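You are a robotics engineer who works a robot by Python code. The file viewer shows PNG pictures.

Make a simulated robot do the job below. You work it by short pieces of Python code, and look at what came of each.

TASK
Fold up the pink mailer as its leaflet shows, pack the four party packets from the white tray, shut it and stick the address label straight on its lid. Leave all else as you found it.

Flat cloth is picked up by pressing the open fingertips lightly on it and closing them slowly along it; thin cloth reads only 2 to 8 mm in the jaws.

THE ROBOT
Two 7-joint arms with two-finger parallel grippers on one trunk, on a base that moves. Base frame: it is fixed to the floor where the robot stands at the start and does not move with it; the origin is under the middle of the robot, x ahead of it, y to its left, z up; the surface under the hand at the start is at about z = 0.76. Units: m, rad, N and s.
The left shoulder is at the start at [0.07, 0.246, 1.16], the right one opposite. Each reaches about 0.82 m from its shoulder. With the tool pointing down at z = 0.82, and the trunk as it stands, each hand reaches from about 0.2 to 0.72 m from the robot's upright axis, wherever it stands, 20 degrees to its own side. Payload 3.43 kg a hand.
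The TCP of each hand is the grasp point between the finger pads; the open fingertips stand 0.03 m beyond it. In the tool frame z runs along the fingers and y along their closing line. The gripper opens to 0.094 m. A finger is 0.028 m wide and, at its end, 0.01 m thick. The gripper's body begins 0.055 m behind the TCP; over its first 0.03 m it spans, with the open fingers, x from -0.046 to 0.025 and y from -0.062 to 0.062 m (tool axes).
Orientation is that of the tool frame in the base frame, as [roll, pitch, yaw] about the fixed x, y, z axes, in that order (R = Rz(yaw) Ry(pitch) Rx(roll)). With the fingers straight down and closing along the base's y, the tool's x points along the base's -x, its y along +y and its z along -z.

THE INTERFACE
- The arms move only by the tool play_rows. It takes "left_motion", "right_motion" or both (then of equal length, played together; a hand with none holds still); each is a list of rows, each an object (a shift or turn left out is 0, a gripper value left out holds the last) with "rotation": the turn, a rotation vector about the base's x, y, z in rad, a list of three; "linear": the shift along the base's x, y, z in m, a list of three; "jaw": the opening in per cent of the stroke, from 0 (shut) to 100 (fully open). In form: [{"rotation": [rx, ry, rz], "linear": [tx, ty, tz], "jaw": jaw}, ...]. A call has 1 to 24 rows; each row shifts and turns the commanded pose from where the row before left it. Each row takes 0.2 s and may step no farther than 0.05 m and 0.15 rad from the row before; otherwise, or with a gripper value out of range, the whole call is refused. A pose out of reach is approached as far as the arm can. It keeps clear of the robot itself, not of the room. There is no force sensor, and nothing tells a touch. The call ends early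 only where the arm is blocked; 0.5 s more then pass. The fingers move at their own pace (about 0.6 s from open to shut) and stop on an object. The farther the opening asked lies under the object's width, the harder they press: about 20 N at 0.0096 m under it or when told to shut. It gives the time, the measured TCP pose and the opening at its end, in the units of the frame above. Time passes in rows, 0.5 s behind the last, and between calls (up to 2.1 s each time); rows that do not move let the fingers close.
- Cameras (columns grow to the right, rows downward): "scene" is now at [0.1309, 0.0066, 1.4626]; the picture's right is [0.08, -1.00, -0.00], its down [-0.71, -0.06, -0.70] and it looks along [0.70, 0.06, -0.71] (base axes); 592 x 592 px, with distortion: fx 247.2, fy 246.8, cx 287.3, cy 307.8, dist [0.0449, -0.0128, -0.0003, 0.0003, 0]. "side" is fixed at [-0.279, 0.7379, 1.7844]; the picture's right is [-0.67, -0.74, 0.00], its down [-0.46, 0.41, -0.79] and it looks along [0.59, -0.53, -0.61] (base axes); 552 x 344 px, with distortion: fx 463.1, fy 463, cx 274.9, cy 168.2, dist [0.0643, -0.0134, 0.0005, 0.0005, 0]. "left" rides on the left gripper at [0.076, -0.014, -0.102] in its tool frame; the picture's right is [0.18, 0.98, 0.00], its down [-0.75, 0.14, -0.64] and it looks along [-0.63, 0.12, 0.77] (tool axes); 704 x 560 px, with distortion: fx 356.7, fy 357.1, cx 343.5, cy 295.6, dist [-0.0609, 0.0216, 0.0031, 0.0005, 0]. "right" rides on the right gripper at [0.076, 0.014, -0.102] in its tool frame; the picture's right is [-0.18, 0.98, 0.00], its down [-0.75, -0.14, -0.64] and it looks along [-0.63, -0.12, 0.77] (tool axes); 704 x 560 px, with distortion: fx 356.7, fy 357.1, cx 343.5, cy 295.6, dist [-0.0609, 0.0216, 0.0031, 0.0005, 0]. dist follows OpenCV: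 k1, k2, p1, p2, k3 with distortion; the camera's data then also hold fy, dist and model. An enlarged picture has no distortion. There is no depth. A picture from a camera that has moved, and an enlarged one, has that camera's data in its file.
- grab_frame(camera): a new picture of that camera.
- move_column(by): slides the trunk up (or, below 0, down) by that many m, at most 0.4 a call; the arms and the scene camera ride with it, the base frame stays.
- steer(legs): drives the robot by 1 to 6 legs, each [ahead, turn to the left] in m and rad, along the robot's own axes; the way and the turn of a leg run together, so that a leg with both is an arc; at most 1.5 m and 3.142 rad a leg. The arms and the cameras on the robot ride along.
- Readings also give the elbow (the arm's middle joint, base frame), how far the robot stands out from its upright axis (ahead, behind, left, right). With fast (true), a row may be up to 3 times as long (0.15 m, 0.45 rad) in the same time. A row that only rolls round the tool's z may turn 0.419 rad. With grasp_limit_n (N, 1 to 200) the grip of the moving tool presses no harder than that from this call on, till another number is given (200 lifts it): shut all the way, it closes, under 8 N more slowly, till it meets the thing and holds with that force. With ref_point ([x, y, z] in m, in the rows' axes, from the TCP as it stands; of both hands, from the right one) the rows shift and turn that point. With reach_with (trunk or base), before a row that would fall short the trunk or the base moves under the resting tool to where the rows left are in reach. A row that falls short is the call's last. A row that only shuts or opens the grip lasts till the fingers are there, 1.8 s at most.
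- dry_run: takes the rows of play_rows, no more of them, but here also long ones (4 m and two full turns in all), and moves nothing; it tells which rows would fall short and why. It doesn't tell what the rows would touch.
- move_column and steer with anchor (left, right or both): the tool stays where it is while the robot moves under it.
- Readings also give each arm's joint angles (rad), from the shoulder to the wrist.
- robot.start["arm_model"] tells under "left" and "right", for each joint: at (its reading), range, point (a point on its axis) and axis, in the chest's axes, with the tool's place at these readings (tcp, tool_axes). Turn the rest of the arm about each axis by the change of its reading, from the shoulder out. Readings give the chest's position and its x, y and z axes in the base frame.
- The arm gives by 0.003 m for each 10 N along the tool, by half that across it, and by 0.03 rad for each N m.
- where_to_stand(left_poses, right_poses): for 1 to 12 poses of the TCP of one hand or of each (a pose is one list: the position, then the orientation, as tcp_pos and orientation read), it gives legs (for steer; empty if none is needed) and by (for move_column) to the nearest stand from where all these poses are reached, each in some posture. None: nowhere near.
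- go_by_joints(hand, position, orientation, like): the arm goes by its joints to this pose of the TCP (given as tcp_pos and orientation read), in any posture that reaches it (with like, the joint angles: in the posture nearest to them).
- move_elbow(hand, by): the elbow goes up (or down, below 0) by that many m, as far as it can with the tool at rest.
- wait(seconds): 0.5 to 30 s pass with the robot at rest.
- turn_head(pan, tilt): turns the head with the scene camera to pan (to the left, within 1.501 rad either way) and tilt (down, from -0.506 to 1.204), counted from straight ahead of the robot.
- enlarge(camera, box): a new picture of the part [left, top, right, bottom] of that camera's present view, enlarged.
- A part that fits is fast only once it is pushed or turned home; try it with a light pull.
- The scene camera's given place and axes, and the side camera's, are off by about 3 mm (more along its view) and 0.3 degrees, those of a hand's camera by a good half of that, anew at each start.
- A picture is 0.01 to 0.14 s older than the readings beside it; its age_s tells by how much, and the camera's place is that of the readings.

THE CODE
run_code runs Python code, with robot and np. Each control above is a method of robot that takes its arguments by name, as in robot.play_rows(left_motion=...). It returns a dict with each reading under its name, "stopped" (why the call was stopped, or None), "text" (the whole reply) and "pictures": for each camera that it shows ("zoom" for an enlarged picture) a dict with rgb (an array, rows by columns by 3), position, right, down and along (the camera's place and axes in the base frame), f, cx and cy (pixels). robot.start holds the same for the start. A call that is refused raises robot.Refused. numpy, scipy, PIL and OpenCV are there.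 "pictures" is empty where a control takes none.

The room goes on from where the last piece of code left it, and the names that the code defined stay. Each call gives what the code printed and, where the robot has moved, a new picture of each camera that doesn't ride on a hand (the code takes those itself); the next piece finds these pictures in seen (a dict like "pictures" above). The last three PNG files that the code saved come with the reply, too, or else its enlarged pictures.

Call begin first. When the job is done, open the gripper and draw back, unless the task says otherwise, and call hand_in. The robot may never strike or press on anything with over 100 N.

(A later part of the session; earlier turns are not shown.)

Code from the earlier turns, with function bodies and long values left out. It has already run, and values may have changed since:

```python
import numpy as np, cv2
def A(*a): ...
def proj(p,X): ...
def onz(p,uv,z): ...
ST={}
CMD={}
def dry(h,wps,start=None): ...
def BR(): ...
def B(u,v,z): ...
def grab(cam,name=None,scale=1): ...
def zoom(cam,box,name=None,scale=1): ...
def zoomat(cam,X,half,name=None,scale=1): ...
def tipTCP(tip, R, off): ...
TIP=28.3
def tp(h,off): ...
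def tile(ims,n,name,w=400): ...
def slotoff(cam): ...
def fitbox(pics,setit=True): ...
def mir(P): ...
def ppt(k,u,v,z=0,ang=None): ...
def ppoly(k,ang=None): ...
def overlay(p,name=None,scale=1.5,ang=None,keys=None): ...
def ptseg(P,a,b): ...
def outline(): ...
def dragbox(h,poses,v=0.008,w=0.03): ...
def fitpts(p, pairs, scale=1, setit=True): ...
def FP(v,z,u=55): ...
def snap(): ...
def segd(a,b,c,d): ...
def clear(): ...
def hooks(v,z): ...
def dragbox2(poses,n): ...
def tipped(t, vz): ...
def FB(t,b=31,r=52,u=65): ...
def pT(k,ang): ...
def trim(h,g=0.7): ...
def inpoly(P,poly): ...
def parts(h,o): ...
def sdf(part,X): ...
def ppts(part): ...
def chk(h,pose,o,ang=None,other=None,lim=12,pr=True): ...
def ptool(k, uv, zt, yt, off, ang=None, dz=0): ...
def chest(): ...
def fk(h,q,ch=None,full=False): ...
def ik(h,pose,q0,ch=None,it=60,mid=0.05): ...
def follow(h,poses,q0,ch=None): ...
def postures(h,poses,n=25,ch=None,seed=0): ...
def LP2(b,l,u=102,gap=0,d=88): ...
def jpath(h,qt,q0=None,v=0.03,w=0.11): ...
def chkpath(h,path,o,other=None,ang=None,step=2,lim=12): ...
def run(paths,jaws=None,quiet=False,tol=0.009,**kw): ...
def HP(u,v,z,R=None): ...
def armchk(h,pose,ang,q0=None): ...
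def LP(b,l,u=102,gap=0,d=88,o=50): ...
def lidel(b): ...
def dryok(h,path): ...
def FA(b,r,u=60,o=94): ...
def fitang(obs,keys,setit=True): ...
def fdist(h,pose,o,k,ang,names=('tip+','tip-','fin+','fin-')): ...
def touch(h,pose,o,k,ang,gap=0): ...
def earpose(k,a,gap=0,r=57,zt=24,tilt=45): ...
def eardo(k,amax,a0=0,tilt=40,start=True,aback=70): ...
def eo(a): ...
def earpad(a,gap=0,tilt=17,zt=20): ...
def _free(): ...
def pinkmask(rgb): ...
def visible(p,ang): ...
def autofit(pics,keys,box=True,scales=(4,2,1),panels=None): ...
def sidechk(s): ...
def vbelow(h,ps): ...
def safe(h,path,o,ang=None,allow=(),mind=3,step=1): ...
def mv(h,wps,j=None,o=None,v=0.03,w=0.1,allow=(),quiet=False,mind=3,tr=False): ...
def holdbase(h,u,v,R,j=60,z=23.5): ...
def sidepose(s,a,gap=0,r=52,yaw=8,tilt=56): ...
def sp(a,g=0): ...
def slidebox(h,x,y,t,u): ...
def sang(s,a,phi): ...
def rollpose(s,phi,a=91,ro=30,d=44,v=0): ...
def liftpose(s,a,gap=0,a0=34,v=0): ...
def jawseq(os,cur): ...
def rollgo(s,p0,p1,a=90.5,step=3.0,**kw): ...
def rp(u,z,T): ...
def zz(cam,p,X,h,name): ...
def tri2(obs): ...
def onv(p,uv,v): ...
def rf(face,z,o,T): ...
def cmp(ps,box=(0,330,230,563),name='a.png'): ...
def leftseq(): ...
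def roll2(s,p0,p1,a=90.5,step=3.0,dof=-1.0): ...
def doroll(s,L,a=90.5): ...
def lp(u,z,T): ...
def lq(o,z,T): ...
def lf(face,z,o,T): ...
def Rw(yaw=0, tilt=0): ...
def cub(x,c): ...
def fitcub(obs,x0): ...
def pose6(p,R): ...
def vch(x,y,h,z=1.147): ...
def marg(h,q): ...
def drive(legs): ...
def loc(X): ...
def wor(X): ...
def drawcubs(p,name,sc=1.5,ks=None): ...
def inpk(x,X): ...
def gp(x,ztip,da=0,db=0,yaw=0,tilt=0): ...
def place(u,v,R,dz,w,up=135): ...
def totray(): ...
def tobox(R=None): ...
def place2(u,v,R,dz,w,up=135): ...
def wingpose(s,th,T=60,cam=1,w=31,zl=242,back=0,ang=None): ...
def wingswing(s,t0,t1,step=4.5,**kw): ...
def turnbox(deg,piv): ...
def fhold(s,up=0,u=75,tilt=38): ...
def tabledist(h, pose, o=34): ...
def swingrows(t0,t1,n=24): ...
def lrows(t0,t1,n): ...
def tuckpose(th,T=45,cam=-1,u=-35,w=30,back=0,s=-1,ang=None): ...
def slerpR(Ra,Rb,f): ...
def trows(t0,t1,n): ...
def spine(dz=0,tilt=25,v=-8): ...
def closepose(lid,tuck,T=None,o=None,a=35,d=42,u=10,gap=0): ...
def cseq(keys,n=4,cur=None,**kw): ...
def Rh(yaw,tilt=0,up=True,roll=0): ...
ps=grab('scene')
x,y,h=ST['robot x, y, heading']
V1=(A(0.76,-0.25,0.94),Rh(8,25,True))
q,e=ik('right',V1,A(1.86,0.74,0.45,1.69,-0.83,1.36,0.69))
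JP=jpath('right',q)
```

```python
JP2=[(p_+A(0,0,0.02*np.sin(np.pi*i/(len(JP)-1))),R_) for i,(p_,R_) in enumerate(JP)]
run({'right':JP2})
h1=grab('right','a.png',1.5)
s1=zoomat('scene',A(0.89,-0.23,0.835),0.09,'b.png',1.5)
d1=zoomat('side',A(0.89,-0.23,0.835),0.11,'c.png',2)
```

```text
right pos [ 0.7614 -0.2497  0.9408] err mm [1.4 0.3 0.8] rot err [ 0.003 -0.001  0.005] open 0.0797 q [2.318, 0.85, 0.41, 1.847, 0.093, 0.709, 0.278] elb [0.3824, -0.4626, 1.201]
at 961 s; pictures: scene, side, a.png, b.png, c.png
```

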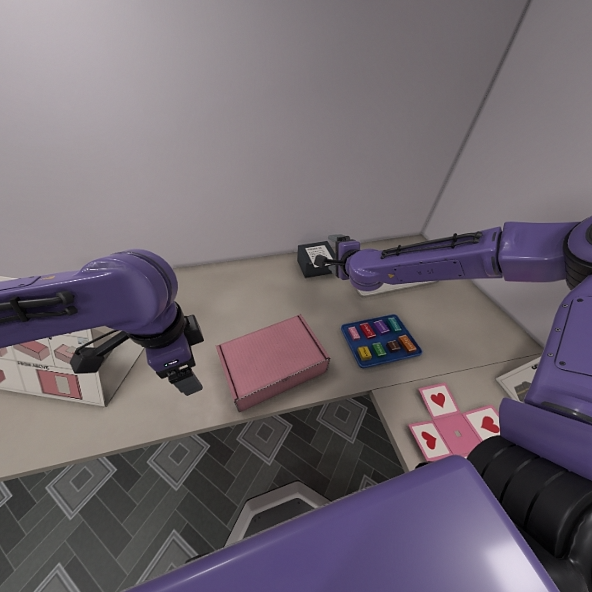

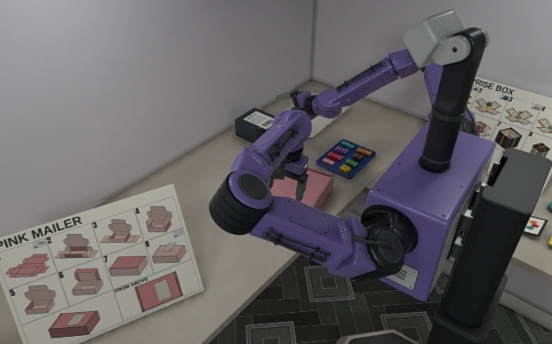

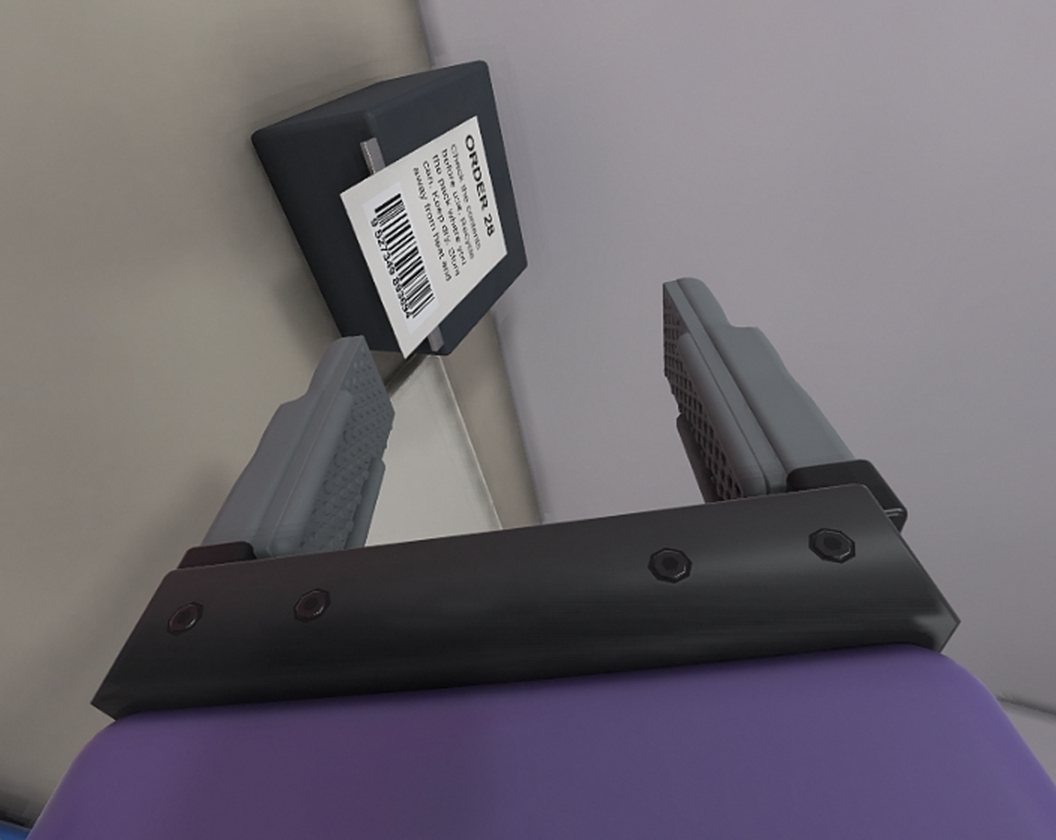

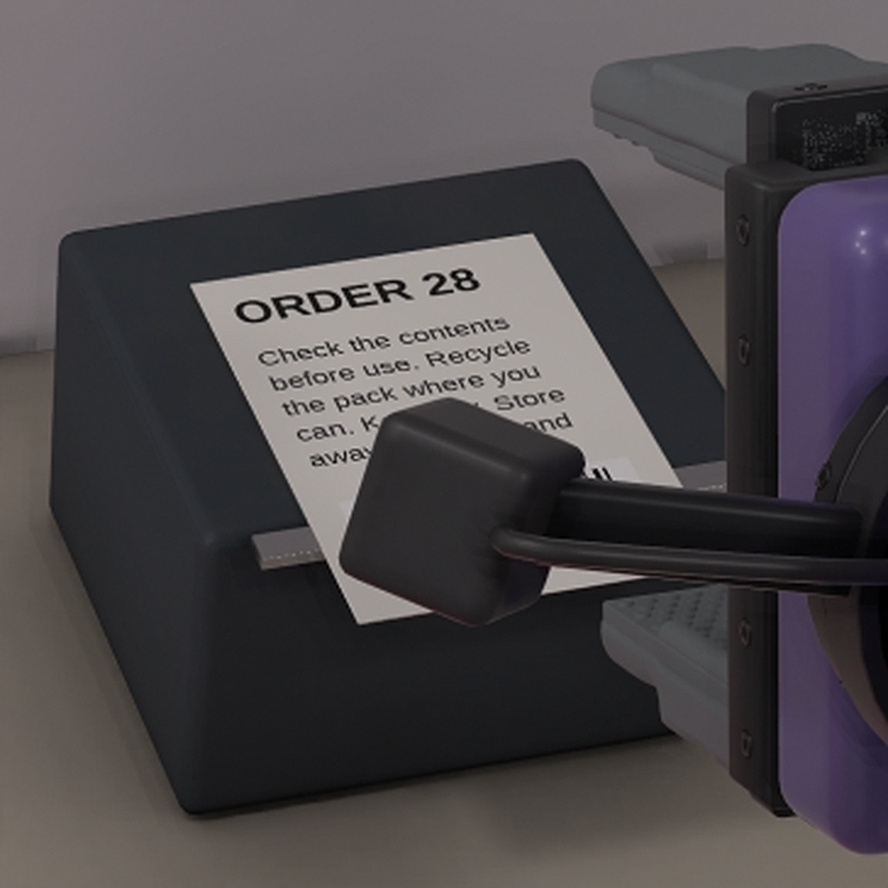

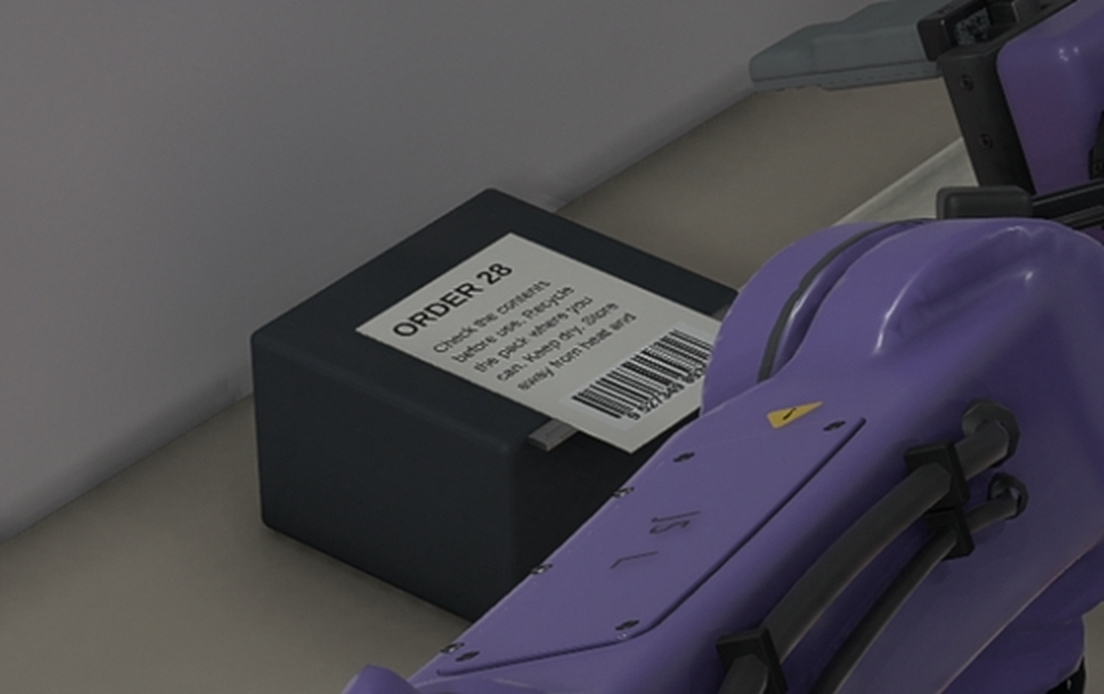

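```python
def px(u,v,s): return ((u+0.5)/s-0.5,(v+0.5)/s-0.5)
obs={'FL':[(h1,px(476,116,1.5)),(s1,px(190,284,1.5)),(d1,px(356,329,2))],
     'FR':[(h1,px(507,252,1.5)),(s1,px(532,233,1.5)),(d1,px(511,233,2))],
     'NL':[(h1,px(340,193,1.5)),(s1,px(359,624,1.5)),(d1,px(632,452,2))]}
LC={}
for k,o_ in obs.items():
    X,res=tri2(o_); LC[k]=X; print(k,X,res)
print('NR',np.ravel(onz(h1,px(405,359,1.5),LC['NL'][2])))
print(np.linalg.norm(LC['FL']-LC['FR']),np.linalg.norm(LC['FL']-LC['NL']))
d=LC['FL']-LC['NL']; print(np.degrees(np.arctan2(d[1],d[0])))
print('bar',tri2([(s1,px(261,563,1.5)),(d1,px(547,445,2))]))
V2=(A(0.765,-0.25,0.88),Rh(8,8,True))
mv('right',[V2],j=50,v=0.015)
h2=grab('right','a.png',1.5)
```

```text
FL [ 0.9335 -0.1849  0.8421] [np.float64(1.8), np.float64(2.7), np.float64(0.9)]
FR [ 0.9411 -0.2558  0.8457] [np.float64(1.3), np.float64(2.0), np.float64(0.7)]
NL [ 0.8222 -0.2036  0.8431] [np.float64(1.2), np.float64(1.7), np.float64(1.8)]
NR [ 0.836  -0.2764  0.8431]
0.07141981064045458 0.11286538245459707
9.544686541348357
bar (array([ 0.8405, -0.1858,  0.844 ]), [np.float64(1.2), np.float64(1.2)])
n 5 tcp range [281. 161. 116.] [282. 165. 164.] {}
right pos [ 0.7656 -0.2496  0.8802] err mm [0.6 0.4 0.2] rot err [ 0.002 -0.002 -0.   ] open 0.0466 q [1.922, 0.878, 0.565, 1.752, -0.641, 1.084, 0.565] elb [0.4061, -0.4591, 1.1302]
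at 963 s; pictures: scene, side, a.png
```

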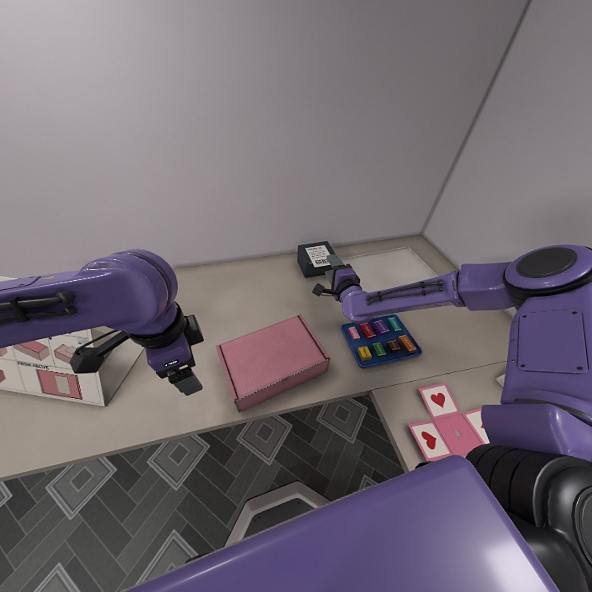

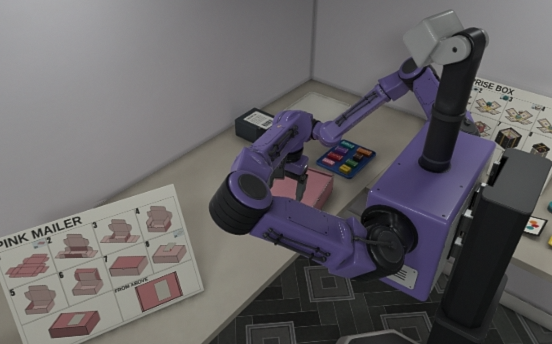

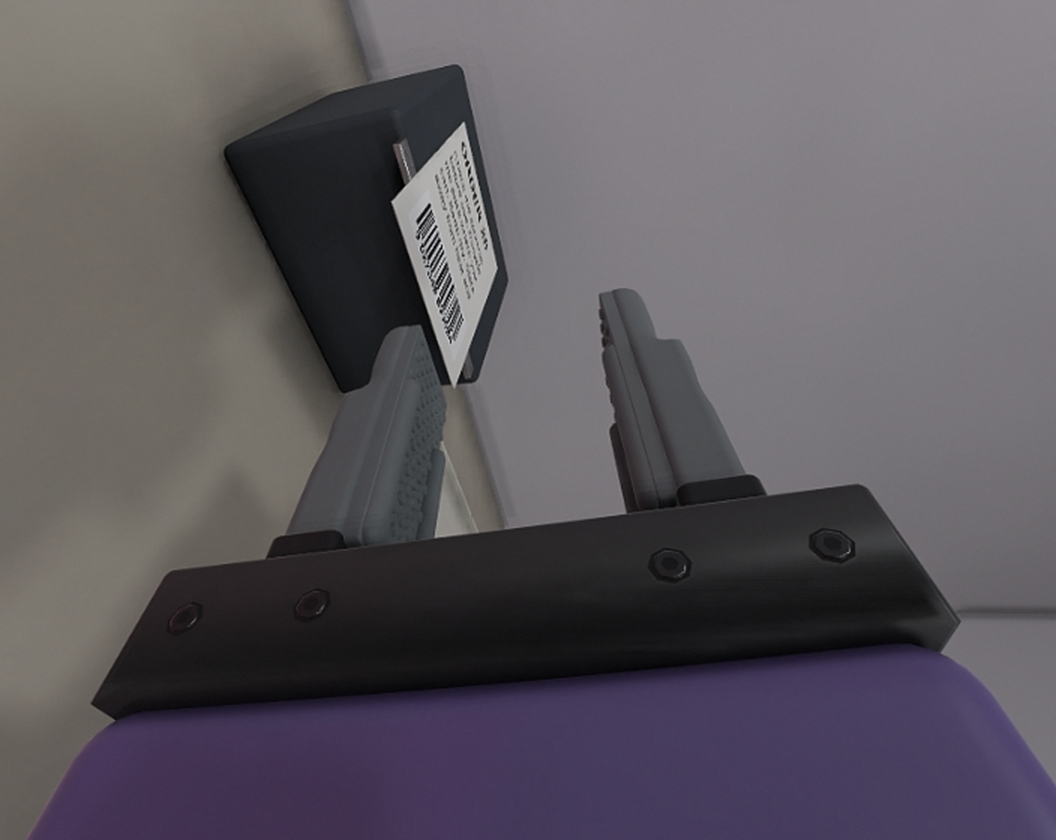

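```python
from scipy.optimize import least_squares
def lcorn(x):
    cx,cy,z,yaw,W,Ln=x[:6]; f=A(np.cos(yaw),np.sin(yaw),0); l=A(-np.sin(yaw),np.cos(yaw),0); c=A(cx,cy,z)
    return {'NL':c+l*W/2,'NR':c-l*W/2,'FL':c+l*W/2+f*Ln,'FR':c-l*W/2+f*Ln}
O=[(h1,1.5,{'NL':(340,193),'NR':(405,359),'FL':(476,116),'FR':(507,252)}),(h2,1.5,{'NL':(391,203),'NR':(455,387),'FL':(465,122),'FR':(497,268)})]
def res(x,O):
    C=lcorn(x); r=[]
    for p_,s,d in O:
        for k,uv in d.items(): r+=list(np.ravel(proj(p_,C[k]))-np.array(px(*uv,s)))
    return np.array(r)
sol=least_squares(res,[0.829,-0.24,0.843,0.15,0.075,0.115],args=(O,)); print(sol.x,np.degrees(sol.x[3]),sol.fun.round(1))
LAB=sol.x.copy()
print('bar',tri2([(h1,px(364,141,1.5)),(h2,px(396,143,1.5))]), tri2([(h1,px(435,349,1.5)),(h2,px(466,380,1.5))]))
z=zoomat('right',A(0.84,-0.235,0.843),0.06,'b.png',1.5)
```

```text
[ 0.8406 -0.2439  0.8329  0.1755  0.0769  0.1157] 10.054078720072614 [ 0.2  0.5 -0.3 -0.6  0.2 -0.6 -0.2  0.5  1.1 -0.5 -1.   0.9 -0.5 -0.  -0.  -0.3]
bar (array([ 0.8587, -0.1893,  0.8295]), [np.float64(0.1), np.float64(0.1)]) (array([ 0.8762, -0.2907,  0.829 ]), [np.float64(1.0), np.float64(1.0)])
at 963 s; pictures: b.png
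```

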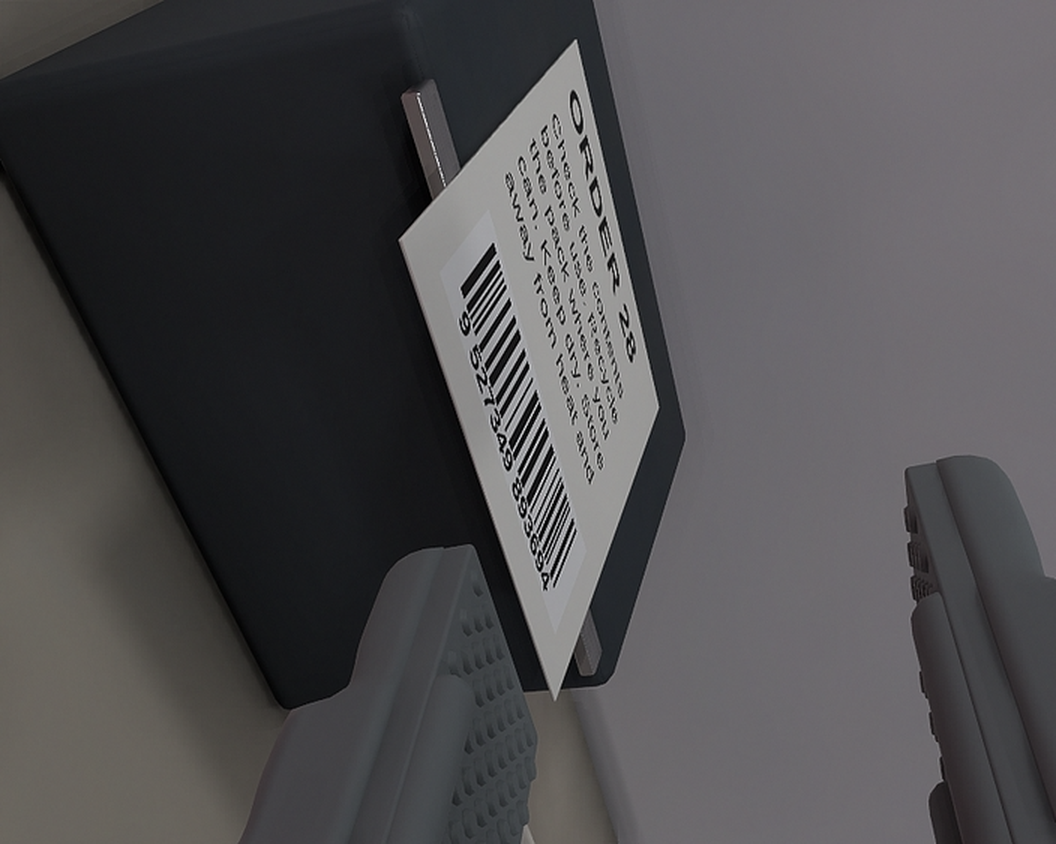

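```python
for k,v in parts('right',30).items(): print(k,v)
d2=zoomat('side',A(0.66,-0.27,0.85),0.16,'a.png',2)
s2=zoomat('scene',A(0.62,-0.29,0.82),0.16,'b.png',1.5)
P_=fk('right',A(ST['right_joint angles']),None,True)[2]
print(np.round(P_,3))
```

```text
tip+ ('b', array([ 0. , 20. , 15.6]), array([14. ,  5. , 12.7]))
fin+ ('b', array([  0. ,  22.5, -26. ]), array([16. ,  7.5, 29. ]))
tip- ('b', array([  0. , -20. ,  15.6]), array([14. ,  5. , 12.7]))
fin- ('b', array([  0. , -22.5, -26. ]), array([16. ,  7.5, 29. ]))
body ('b', array([  0.,   0., -80.]), array([25., 50., 25.]))
rail ('b', array([  0.,   0., -60.]), array([17., 31.,  8.]))
motor ('b', array([-37.,   0., -85.]), array([13., 18., 22.]))
neck ('c', array([   0.,    0., -135.]), array([38., 30.]))
wrist ('s', array([   0.,    0., -190.]), 52)
cam ('s', array([  82.,   14., -110.]), 24)
camarm ('b', array([  55.,   10., -125.]), array([25., 10., 12.]))
[[ 0.156 -0.229  1.087]
 [ 0.172 -0.297  1.087]
 [ 0.238 -0.35   1.106]
 [ 0.409 -0.459  1.131]
 [ 0.481 -0.411  1.061]
 [ 0.58  -0.277  0.907]
 [ 0.634 -0.269  0.899]]
at 963 s; pictures: a.png, b.png
```

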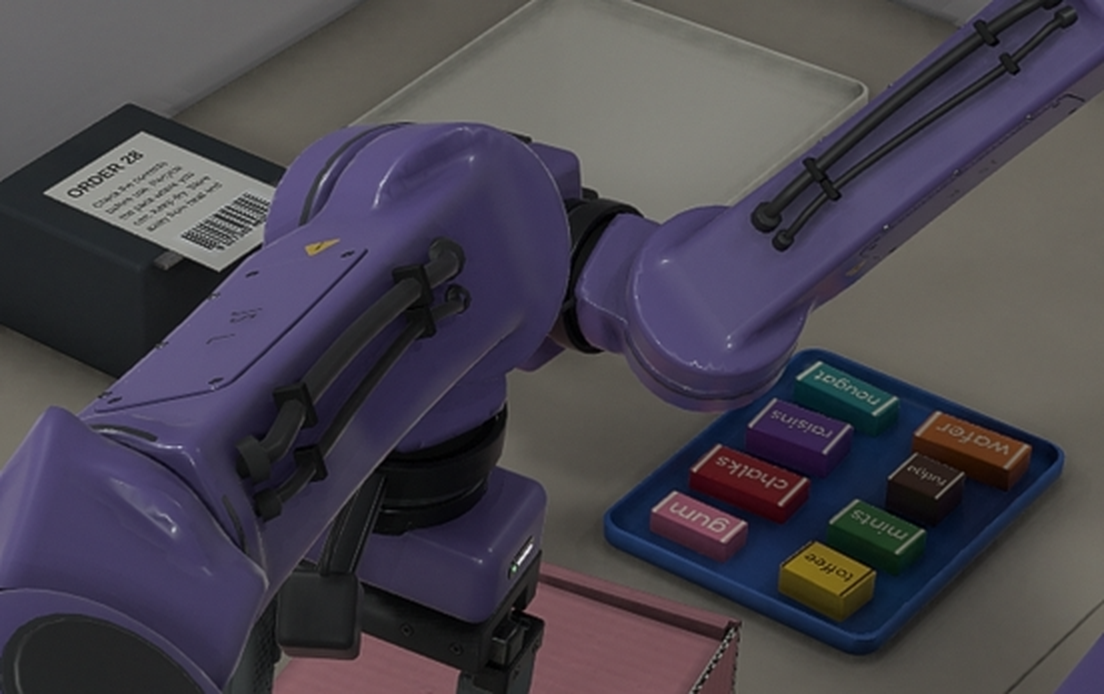

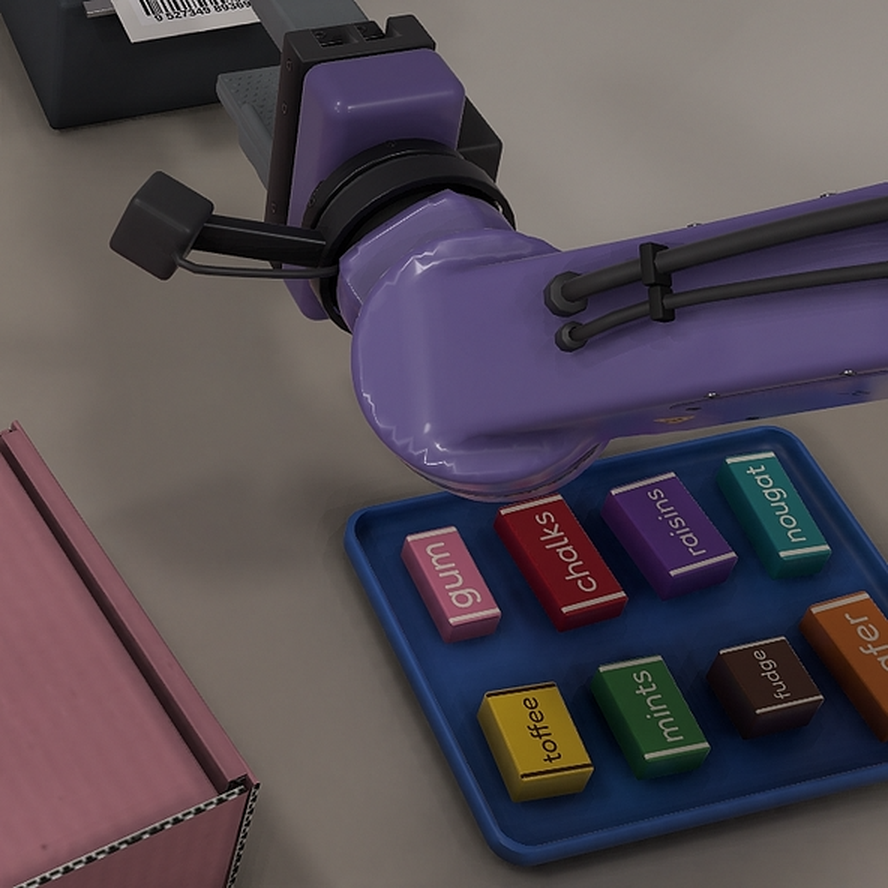

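```python
def labpose(over,tilt=4,dz=0.0,L=None,side=0):
    L=LAB if L is None else L
    f=A(np.cos(L[3]),np.sin(L[3]),0); l=A(-f[1],f[0],0); R=Rh(np.degrees(L[3]),tilt,True)
    tip=A(L[0],L[1],L[2]+dz/1000)+f*over/1000+l*side/1000
    return (tip-R[:,2]*TIP/1000,R)
G0=labpose(-10,8,1)
print(G0[0], G0[0]-0.19*G0[1][:,2])
mv('right',[(G0[0]+A(-0.008,0,0.015),G0[1]),G0],j=26/0.94,v=0.01,tr=True)
h3=grab('right','a.png',1.5)
z3=zoomat('right',A(0.845,-0.24,0.835),0.06,'b.png',1.5)
d2=zoomat('side',A(0.70,-0.27,0.82),0.16,'c.png',2)
C=lcorn(LAB); print({k:(np.ravel(proj(z3,v))*1.5).round() for k,v in C.items()})
```

```text
[ 0.8032 -0.2505  0.8378] [ 0.6179 -0.2834  0.8643]
n 7 tcp range [284. 171.  74.] [297. 200. 111.] {}
right pos [ 0.8032 -0.2508  0.8362] err mm [ 0.  -0.3 -1.6] rot err [ 0.004 -0.003  0.005] open 0.0258 q [1.744, 0.766, 0.613, 1.491, -0.73, 0.99, 0.766] elb [0.4314, -0.4301, 1.1017]
{'NL': array([458., 197.]), 'NR': array([553., 669.]), 'FL': array([551.,  19.]), 'FR': array([599., 371.])}
at 965 s; pictures: scene, side, a.png, b.png, c.png
```

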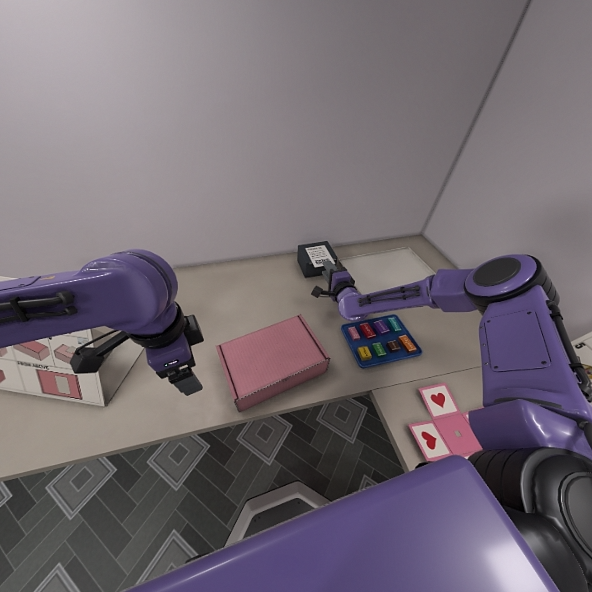

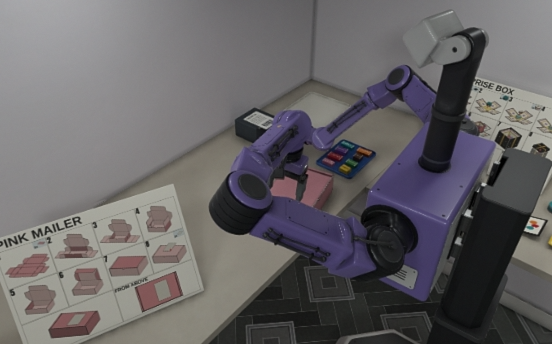

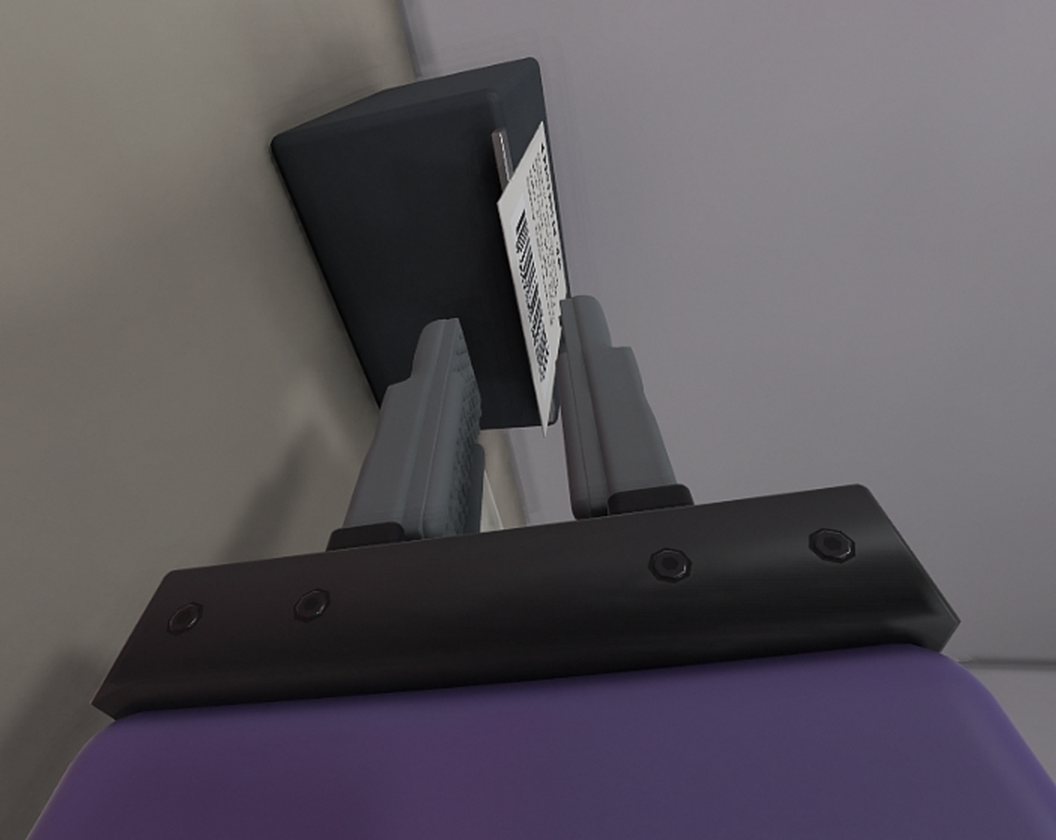

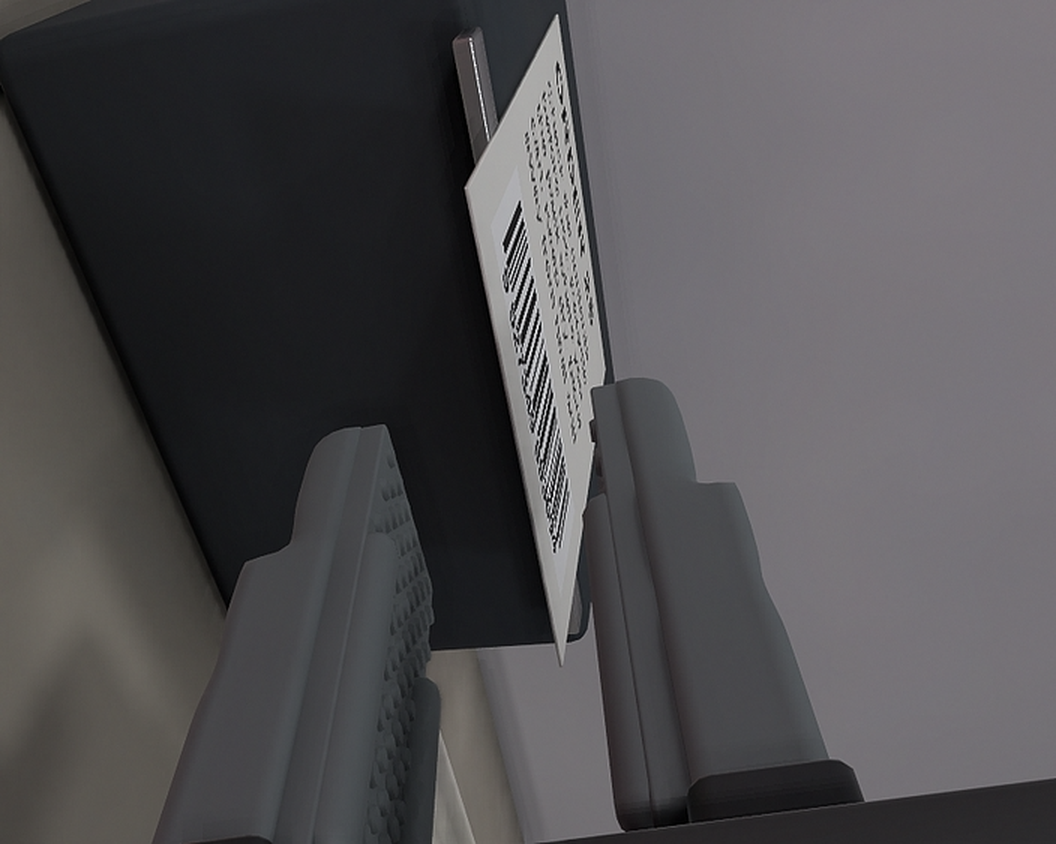

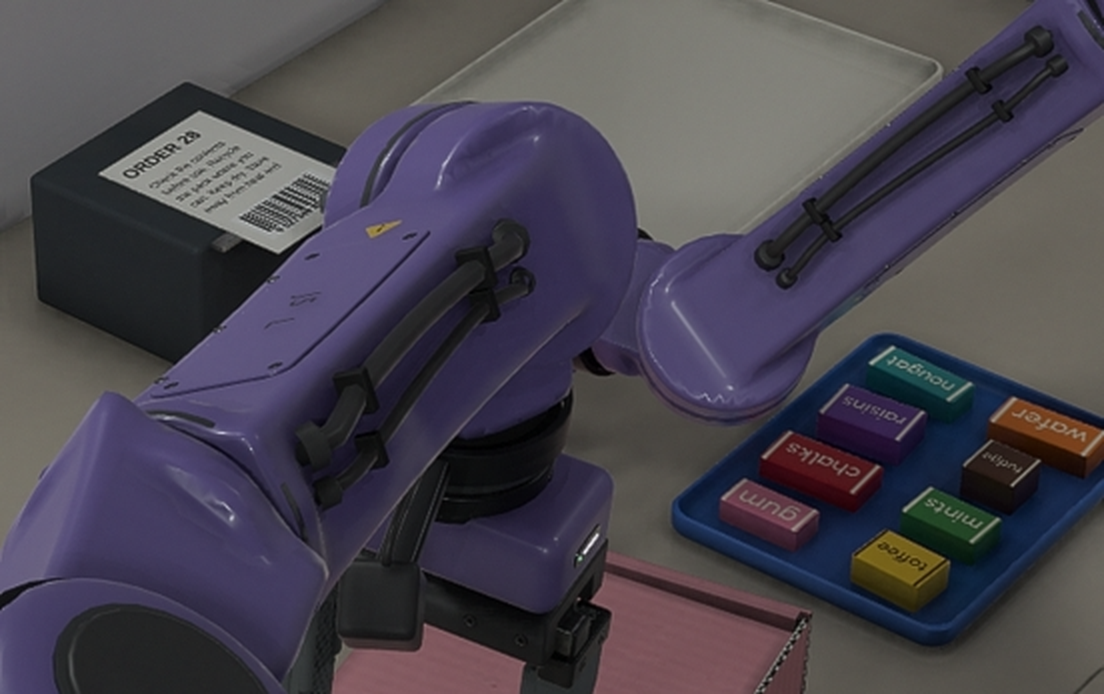

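```python
O3=O+[(z3,1.5,{'NL':(465,188),'NR':(560,666),'FL':(556,14)})]
def res2(x): 
    r=res(np.r_[x,0.076,0.116],O3); r[-6:]*=0.6; return r
sol=least_squares(res2,LAB[:4]); print(sol.x,np.degrees(sol.x[3]),sol.fun.round(1))
LAB=np.r_[sol.x,0.076,0.116]
G1=labpose(15,4,1.0)
print(G1[0], G1[0]-0.19*G1[1][:,2])
mv('right',[G1],v=0.005,w=0.02,tr=True)
h4=grab('right','a.png',1.5)
z4=zoomat('right',A(0.85,-0.24,0.835),0.05,'b.png',1.5)
s4=zoomat('scene',A(0.86,-0.24,0.835),0.09,'c.png',1.5)
C=lcorn(LAB); print({k:(np.ravel(proj(z4,v))*1.5).round() for k,v in C.items()})
```

```text
[ 0.8387 -0.2428  0.8341  0.1712] 9.808738463480436 [-0.5 -0.3 -1.2 -1.1  0.7 -1.  -0.1 -0.2  1.8 -1.8 -0.6  0.2  0.6 -0.6  0.7 -1.1 -0.3  1.5 -0.8  0.8  0.3  1.1]
[ 0.8256 -0.245   0.8371] [ 0.6388 -0.2773  0.8503]
n 5 tcp range [297. 205.  73.] [300. 223.  73.] {}
right pos [ 0.8261 -0.2451  0.838 ] err mm [ 0.5 -0.1  0.9] rot err [0.002 0.005 0.001] open 0.0258 q [1.674, 0.698, 0.642, 1.358, -0.77, 1.016, 0.827] elb [0.4379, -0.4096, 1.0886]
{'NL': array([437., 163.]), 'NR': array([571., 721.]), 'FL': array([530., -86.]), 'FR': array([599., 324.])}
at 966 s; pictures: scene, side, a.png, b.png, c.png
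```

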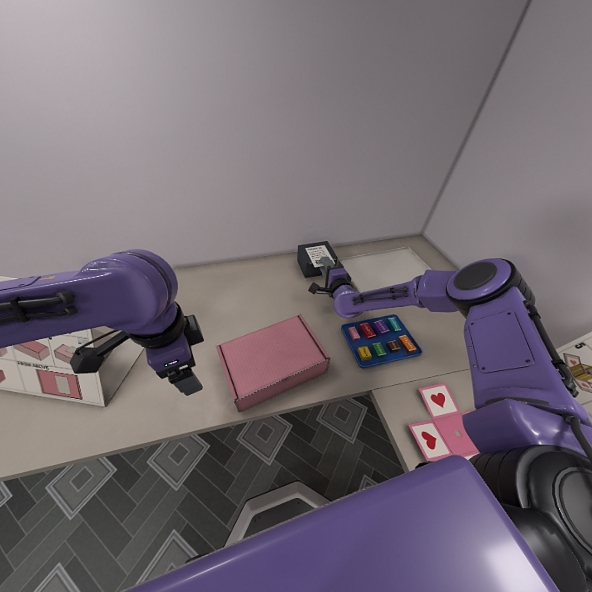

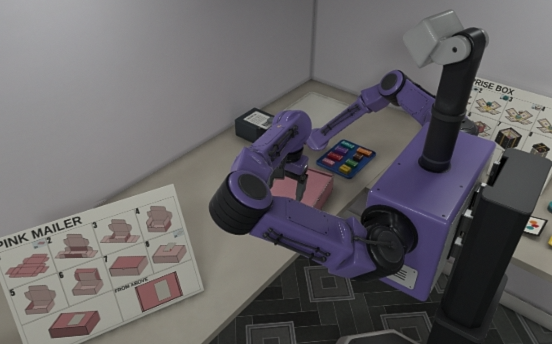

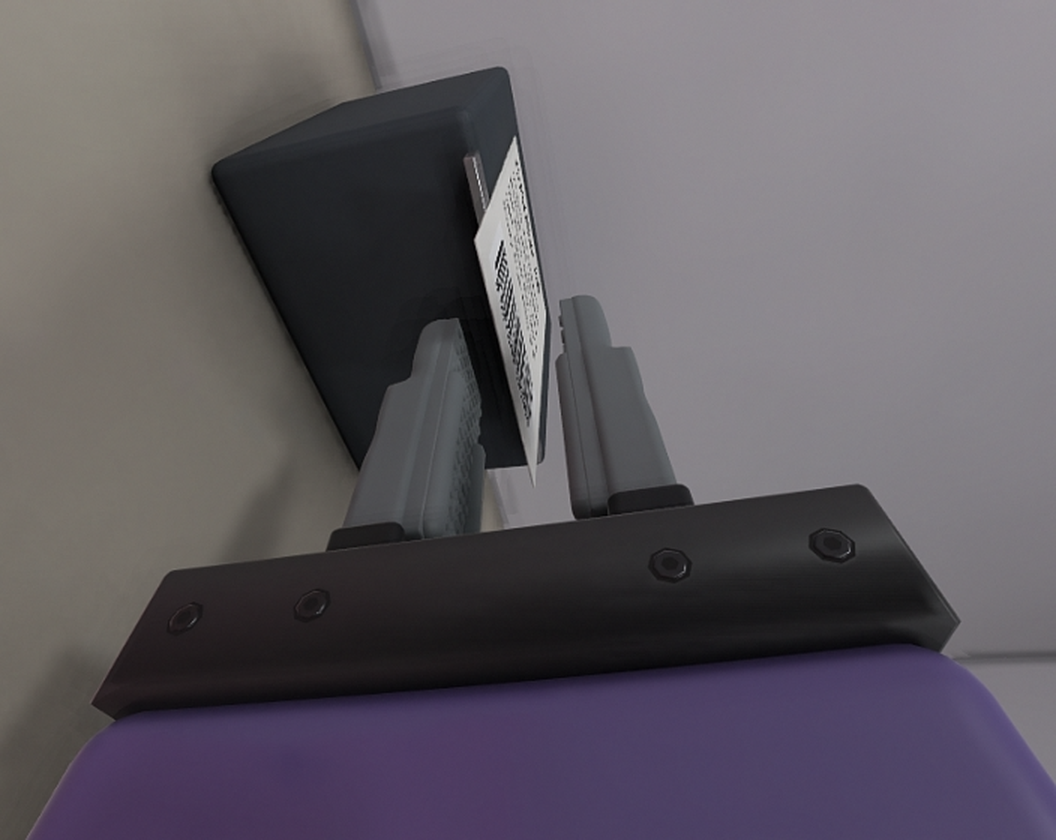

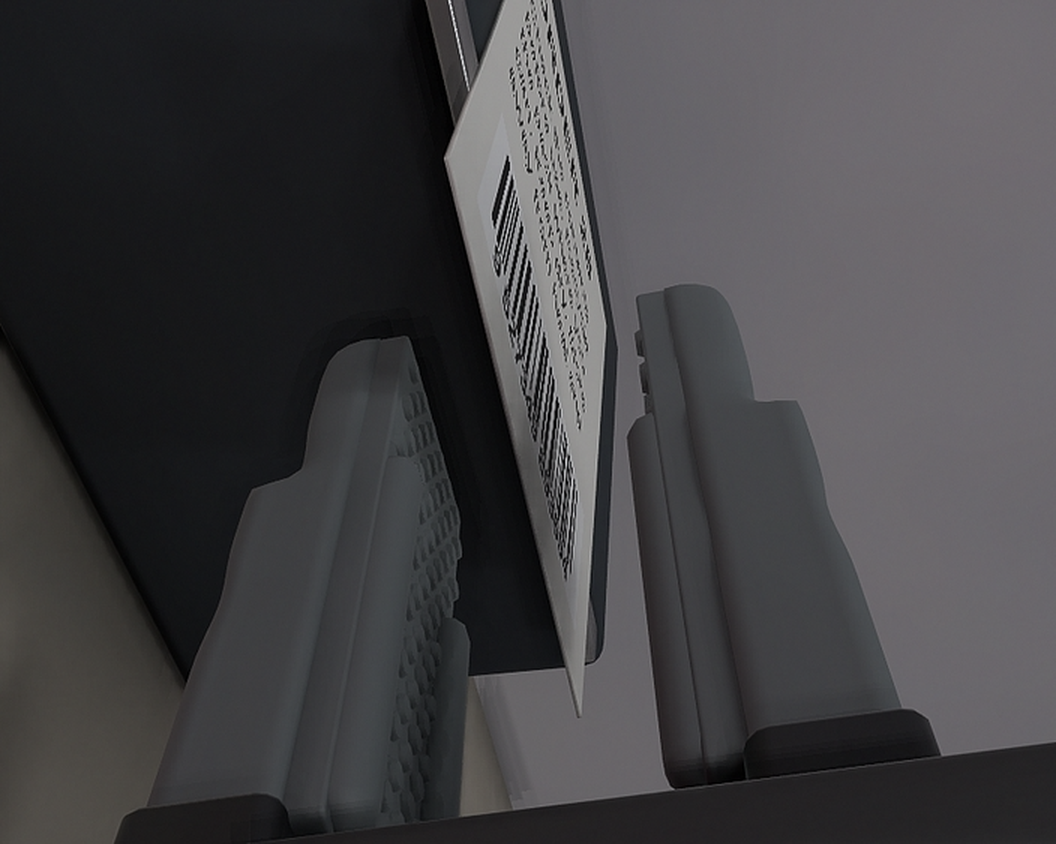

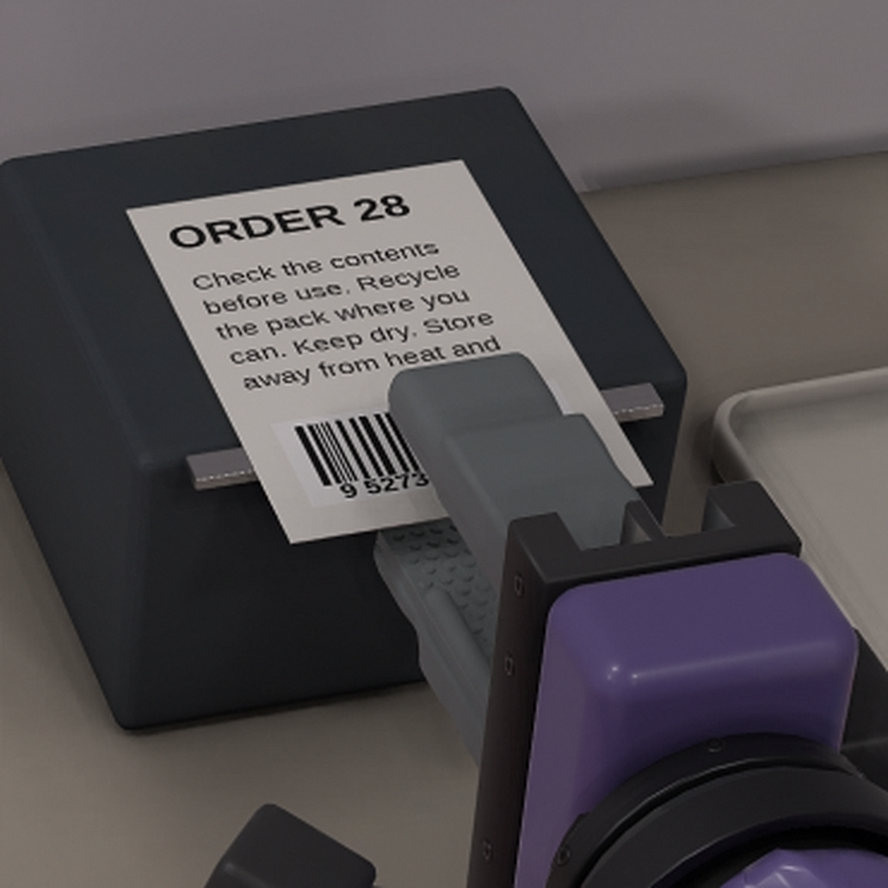

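```python
ps_=CMD['right']
seq=[20,14,10,6,6]
run({'right':[ps_]*len(seq)},{'right':[s/0.94 for s in seq]})
z5=zoomat('right',A(0.85,-0.24,0.835),0.05,'a.png',1.5)
run({'right':[ps_]*4},{'right':[2.5/0.94,2.5/0.94,0,0]})
robot.wait(seconds=0.5)
z6=zoomat('right',A(0.85,-0.24,0.835),0.05,'b.png',1.5)
s4=zoomat('scene',A(0.86,-0.24,0.835),0.09,'c.png',1.5)
```

```text
right pos [ 0.8261 -0.246   0.8391] err mm [ 0.1 -0.9  1.4] rot err [0.001 0.001 0.   ] open 0.0059 q [1.672, 0.698, 0.641, 1.36, -0.771, 1.018, 0.827] elb [0.439, -0.4113, 1.0897]
right pos [ 0.8257 -0.2446  0.8386] err mm [-0.3  0.5  0.9] rot err [ 0.001 -0.011 -0.002] open 0.0 q [1.67, 0.696, 0.642, 1.354, -0.78, 1.026, 0.829] elb [0.439, -0.4113, 1.0897]
at 970 s; pictures: scene, side, a.png, b.png, c.png
```

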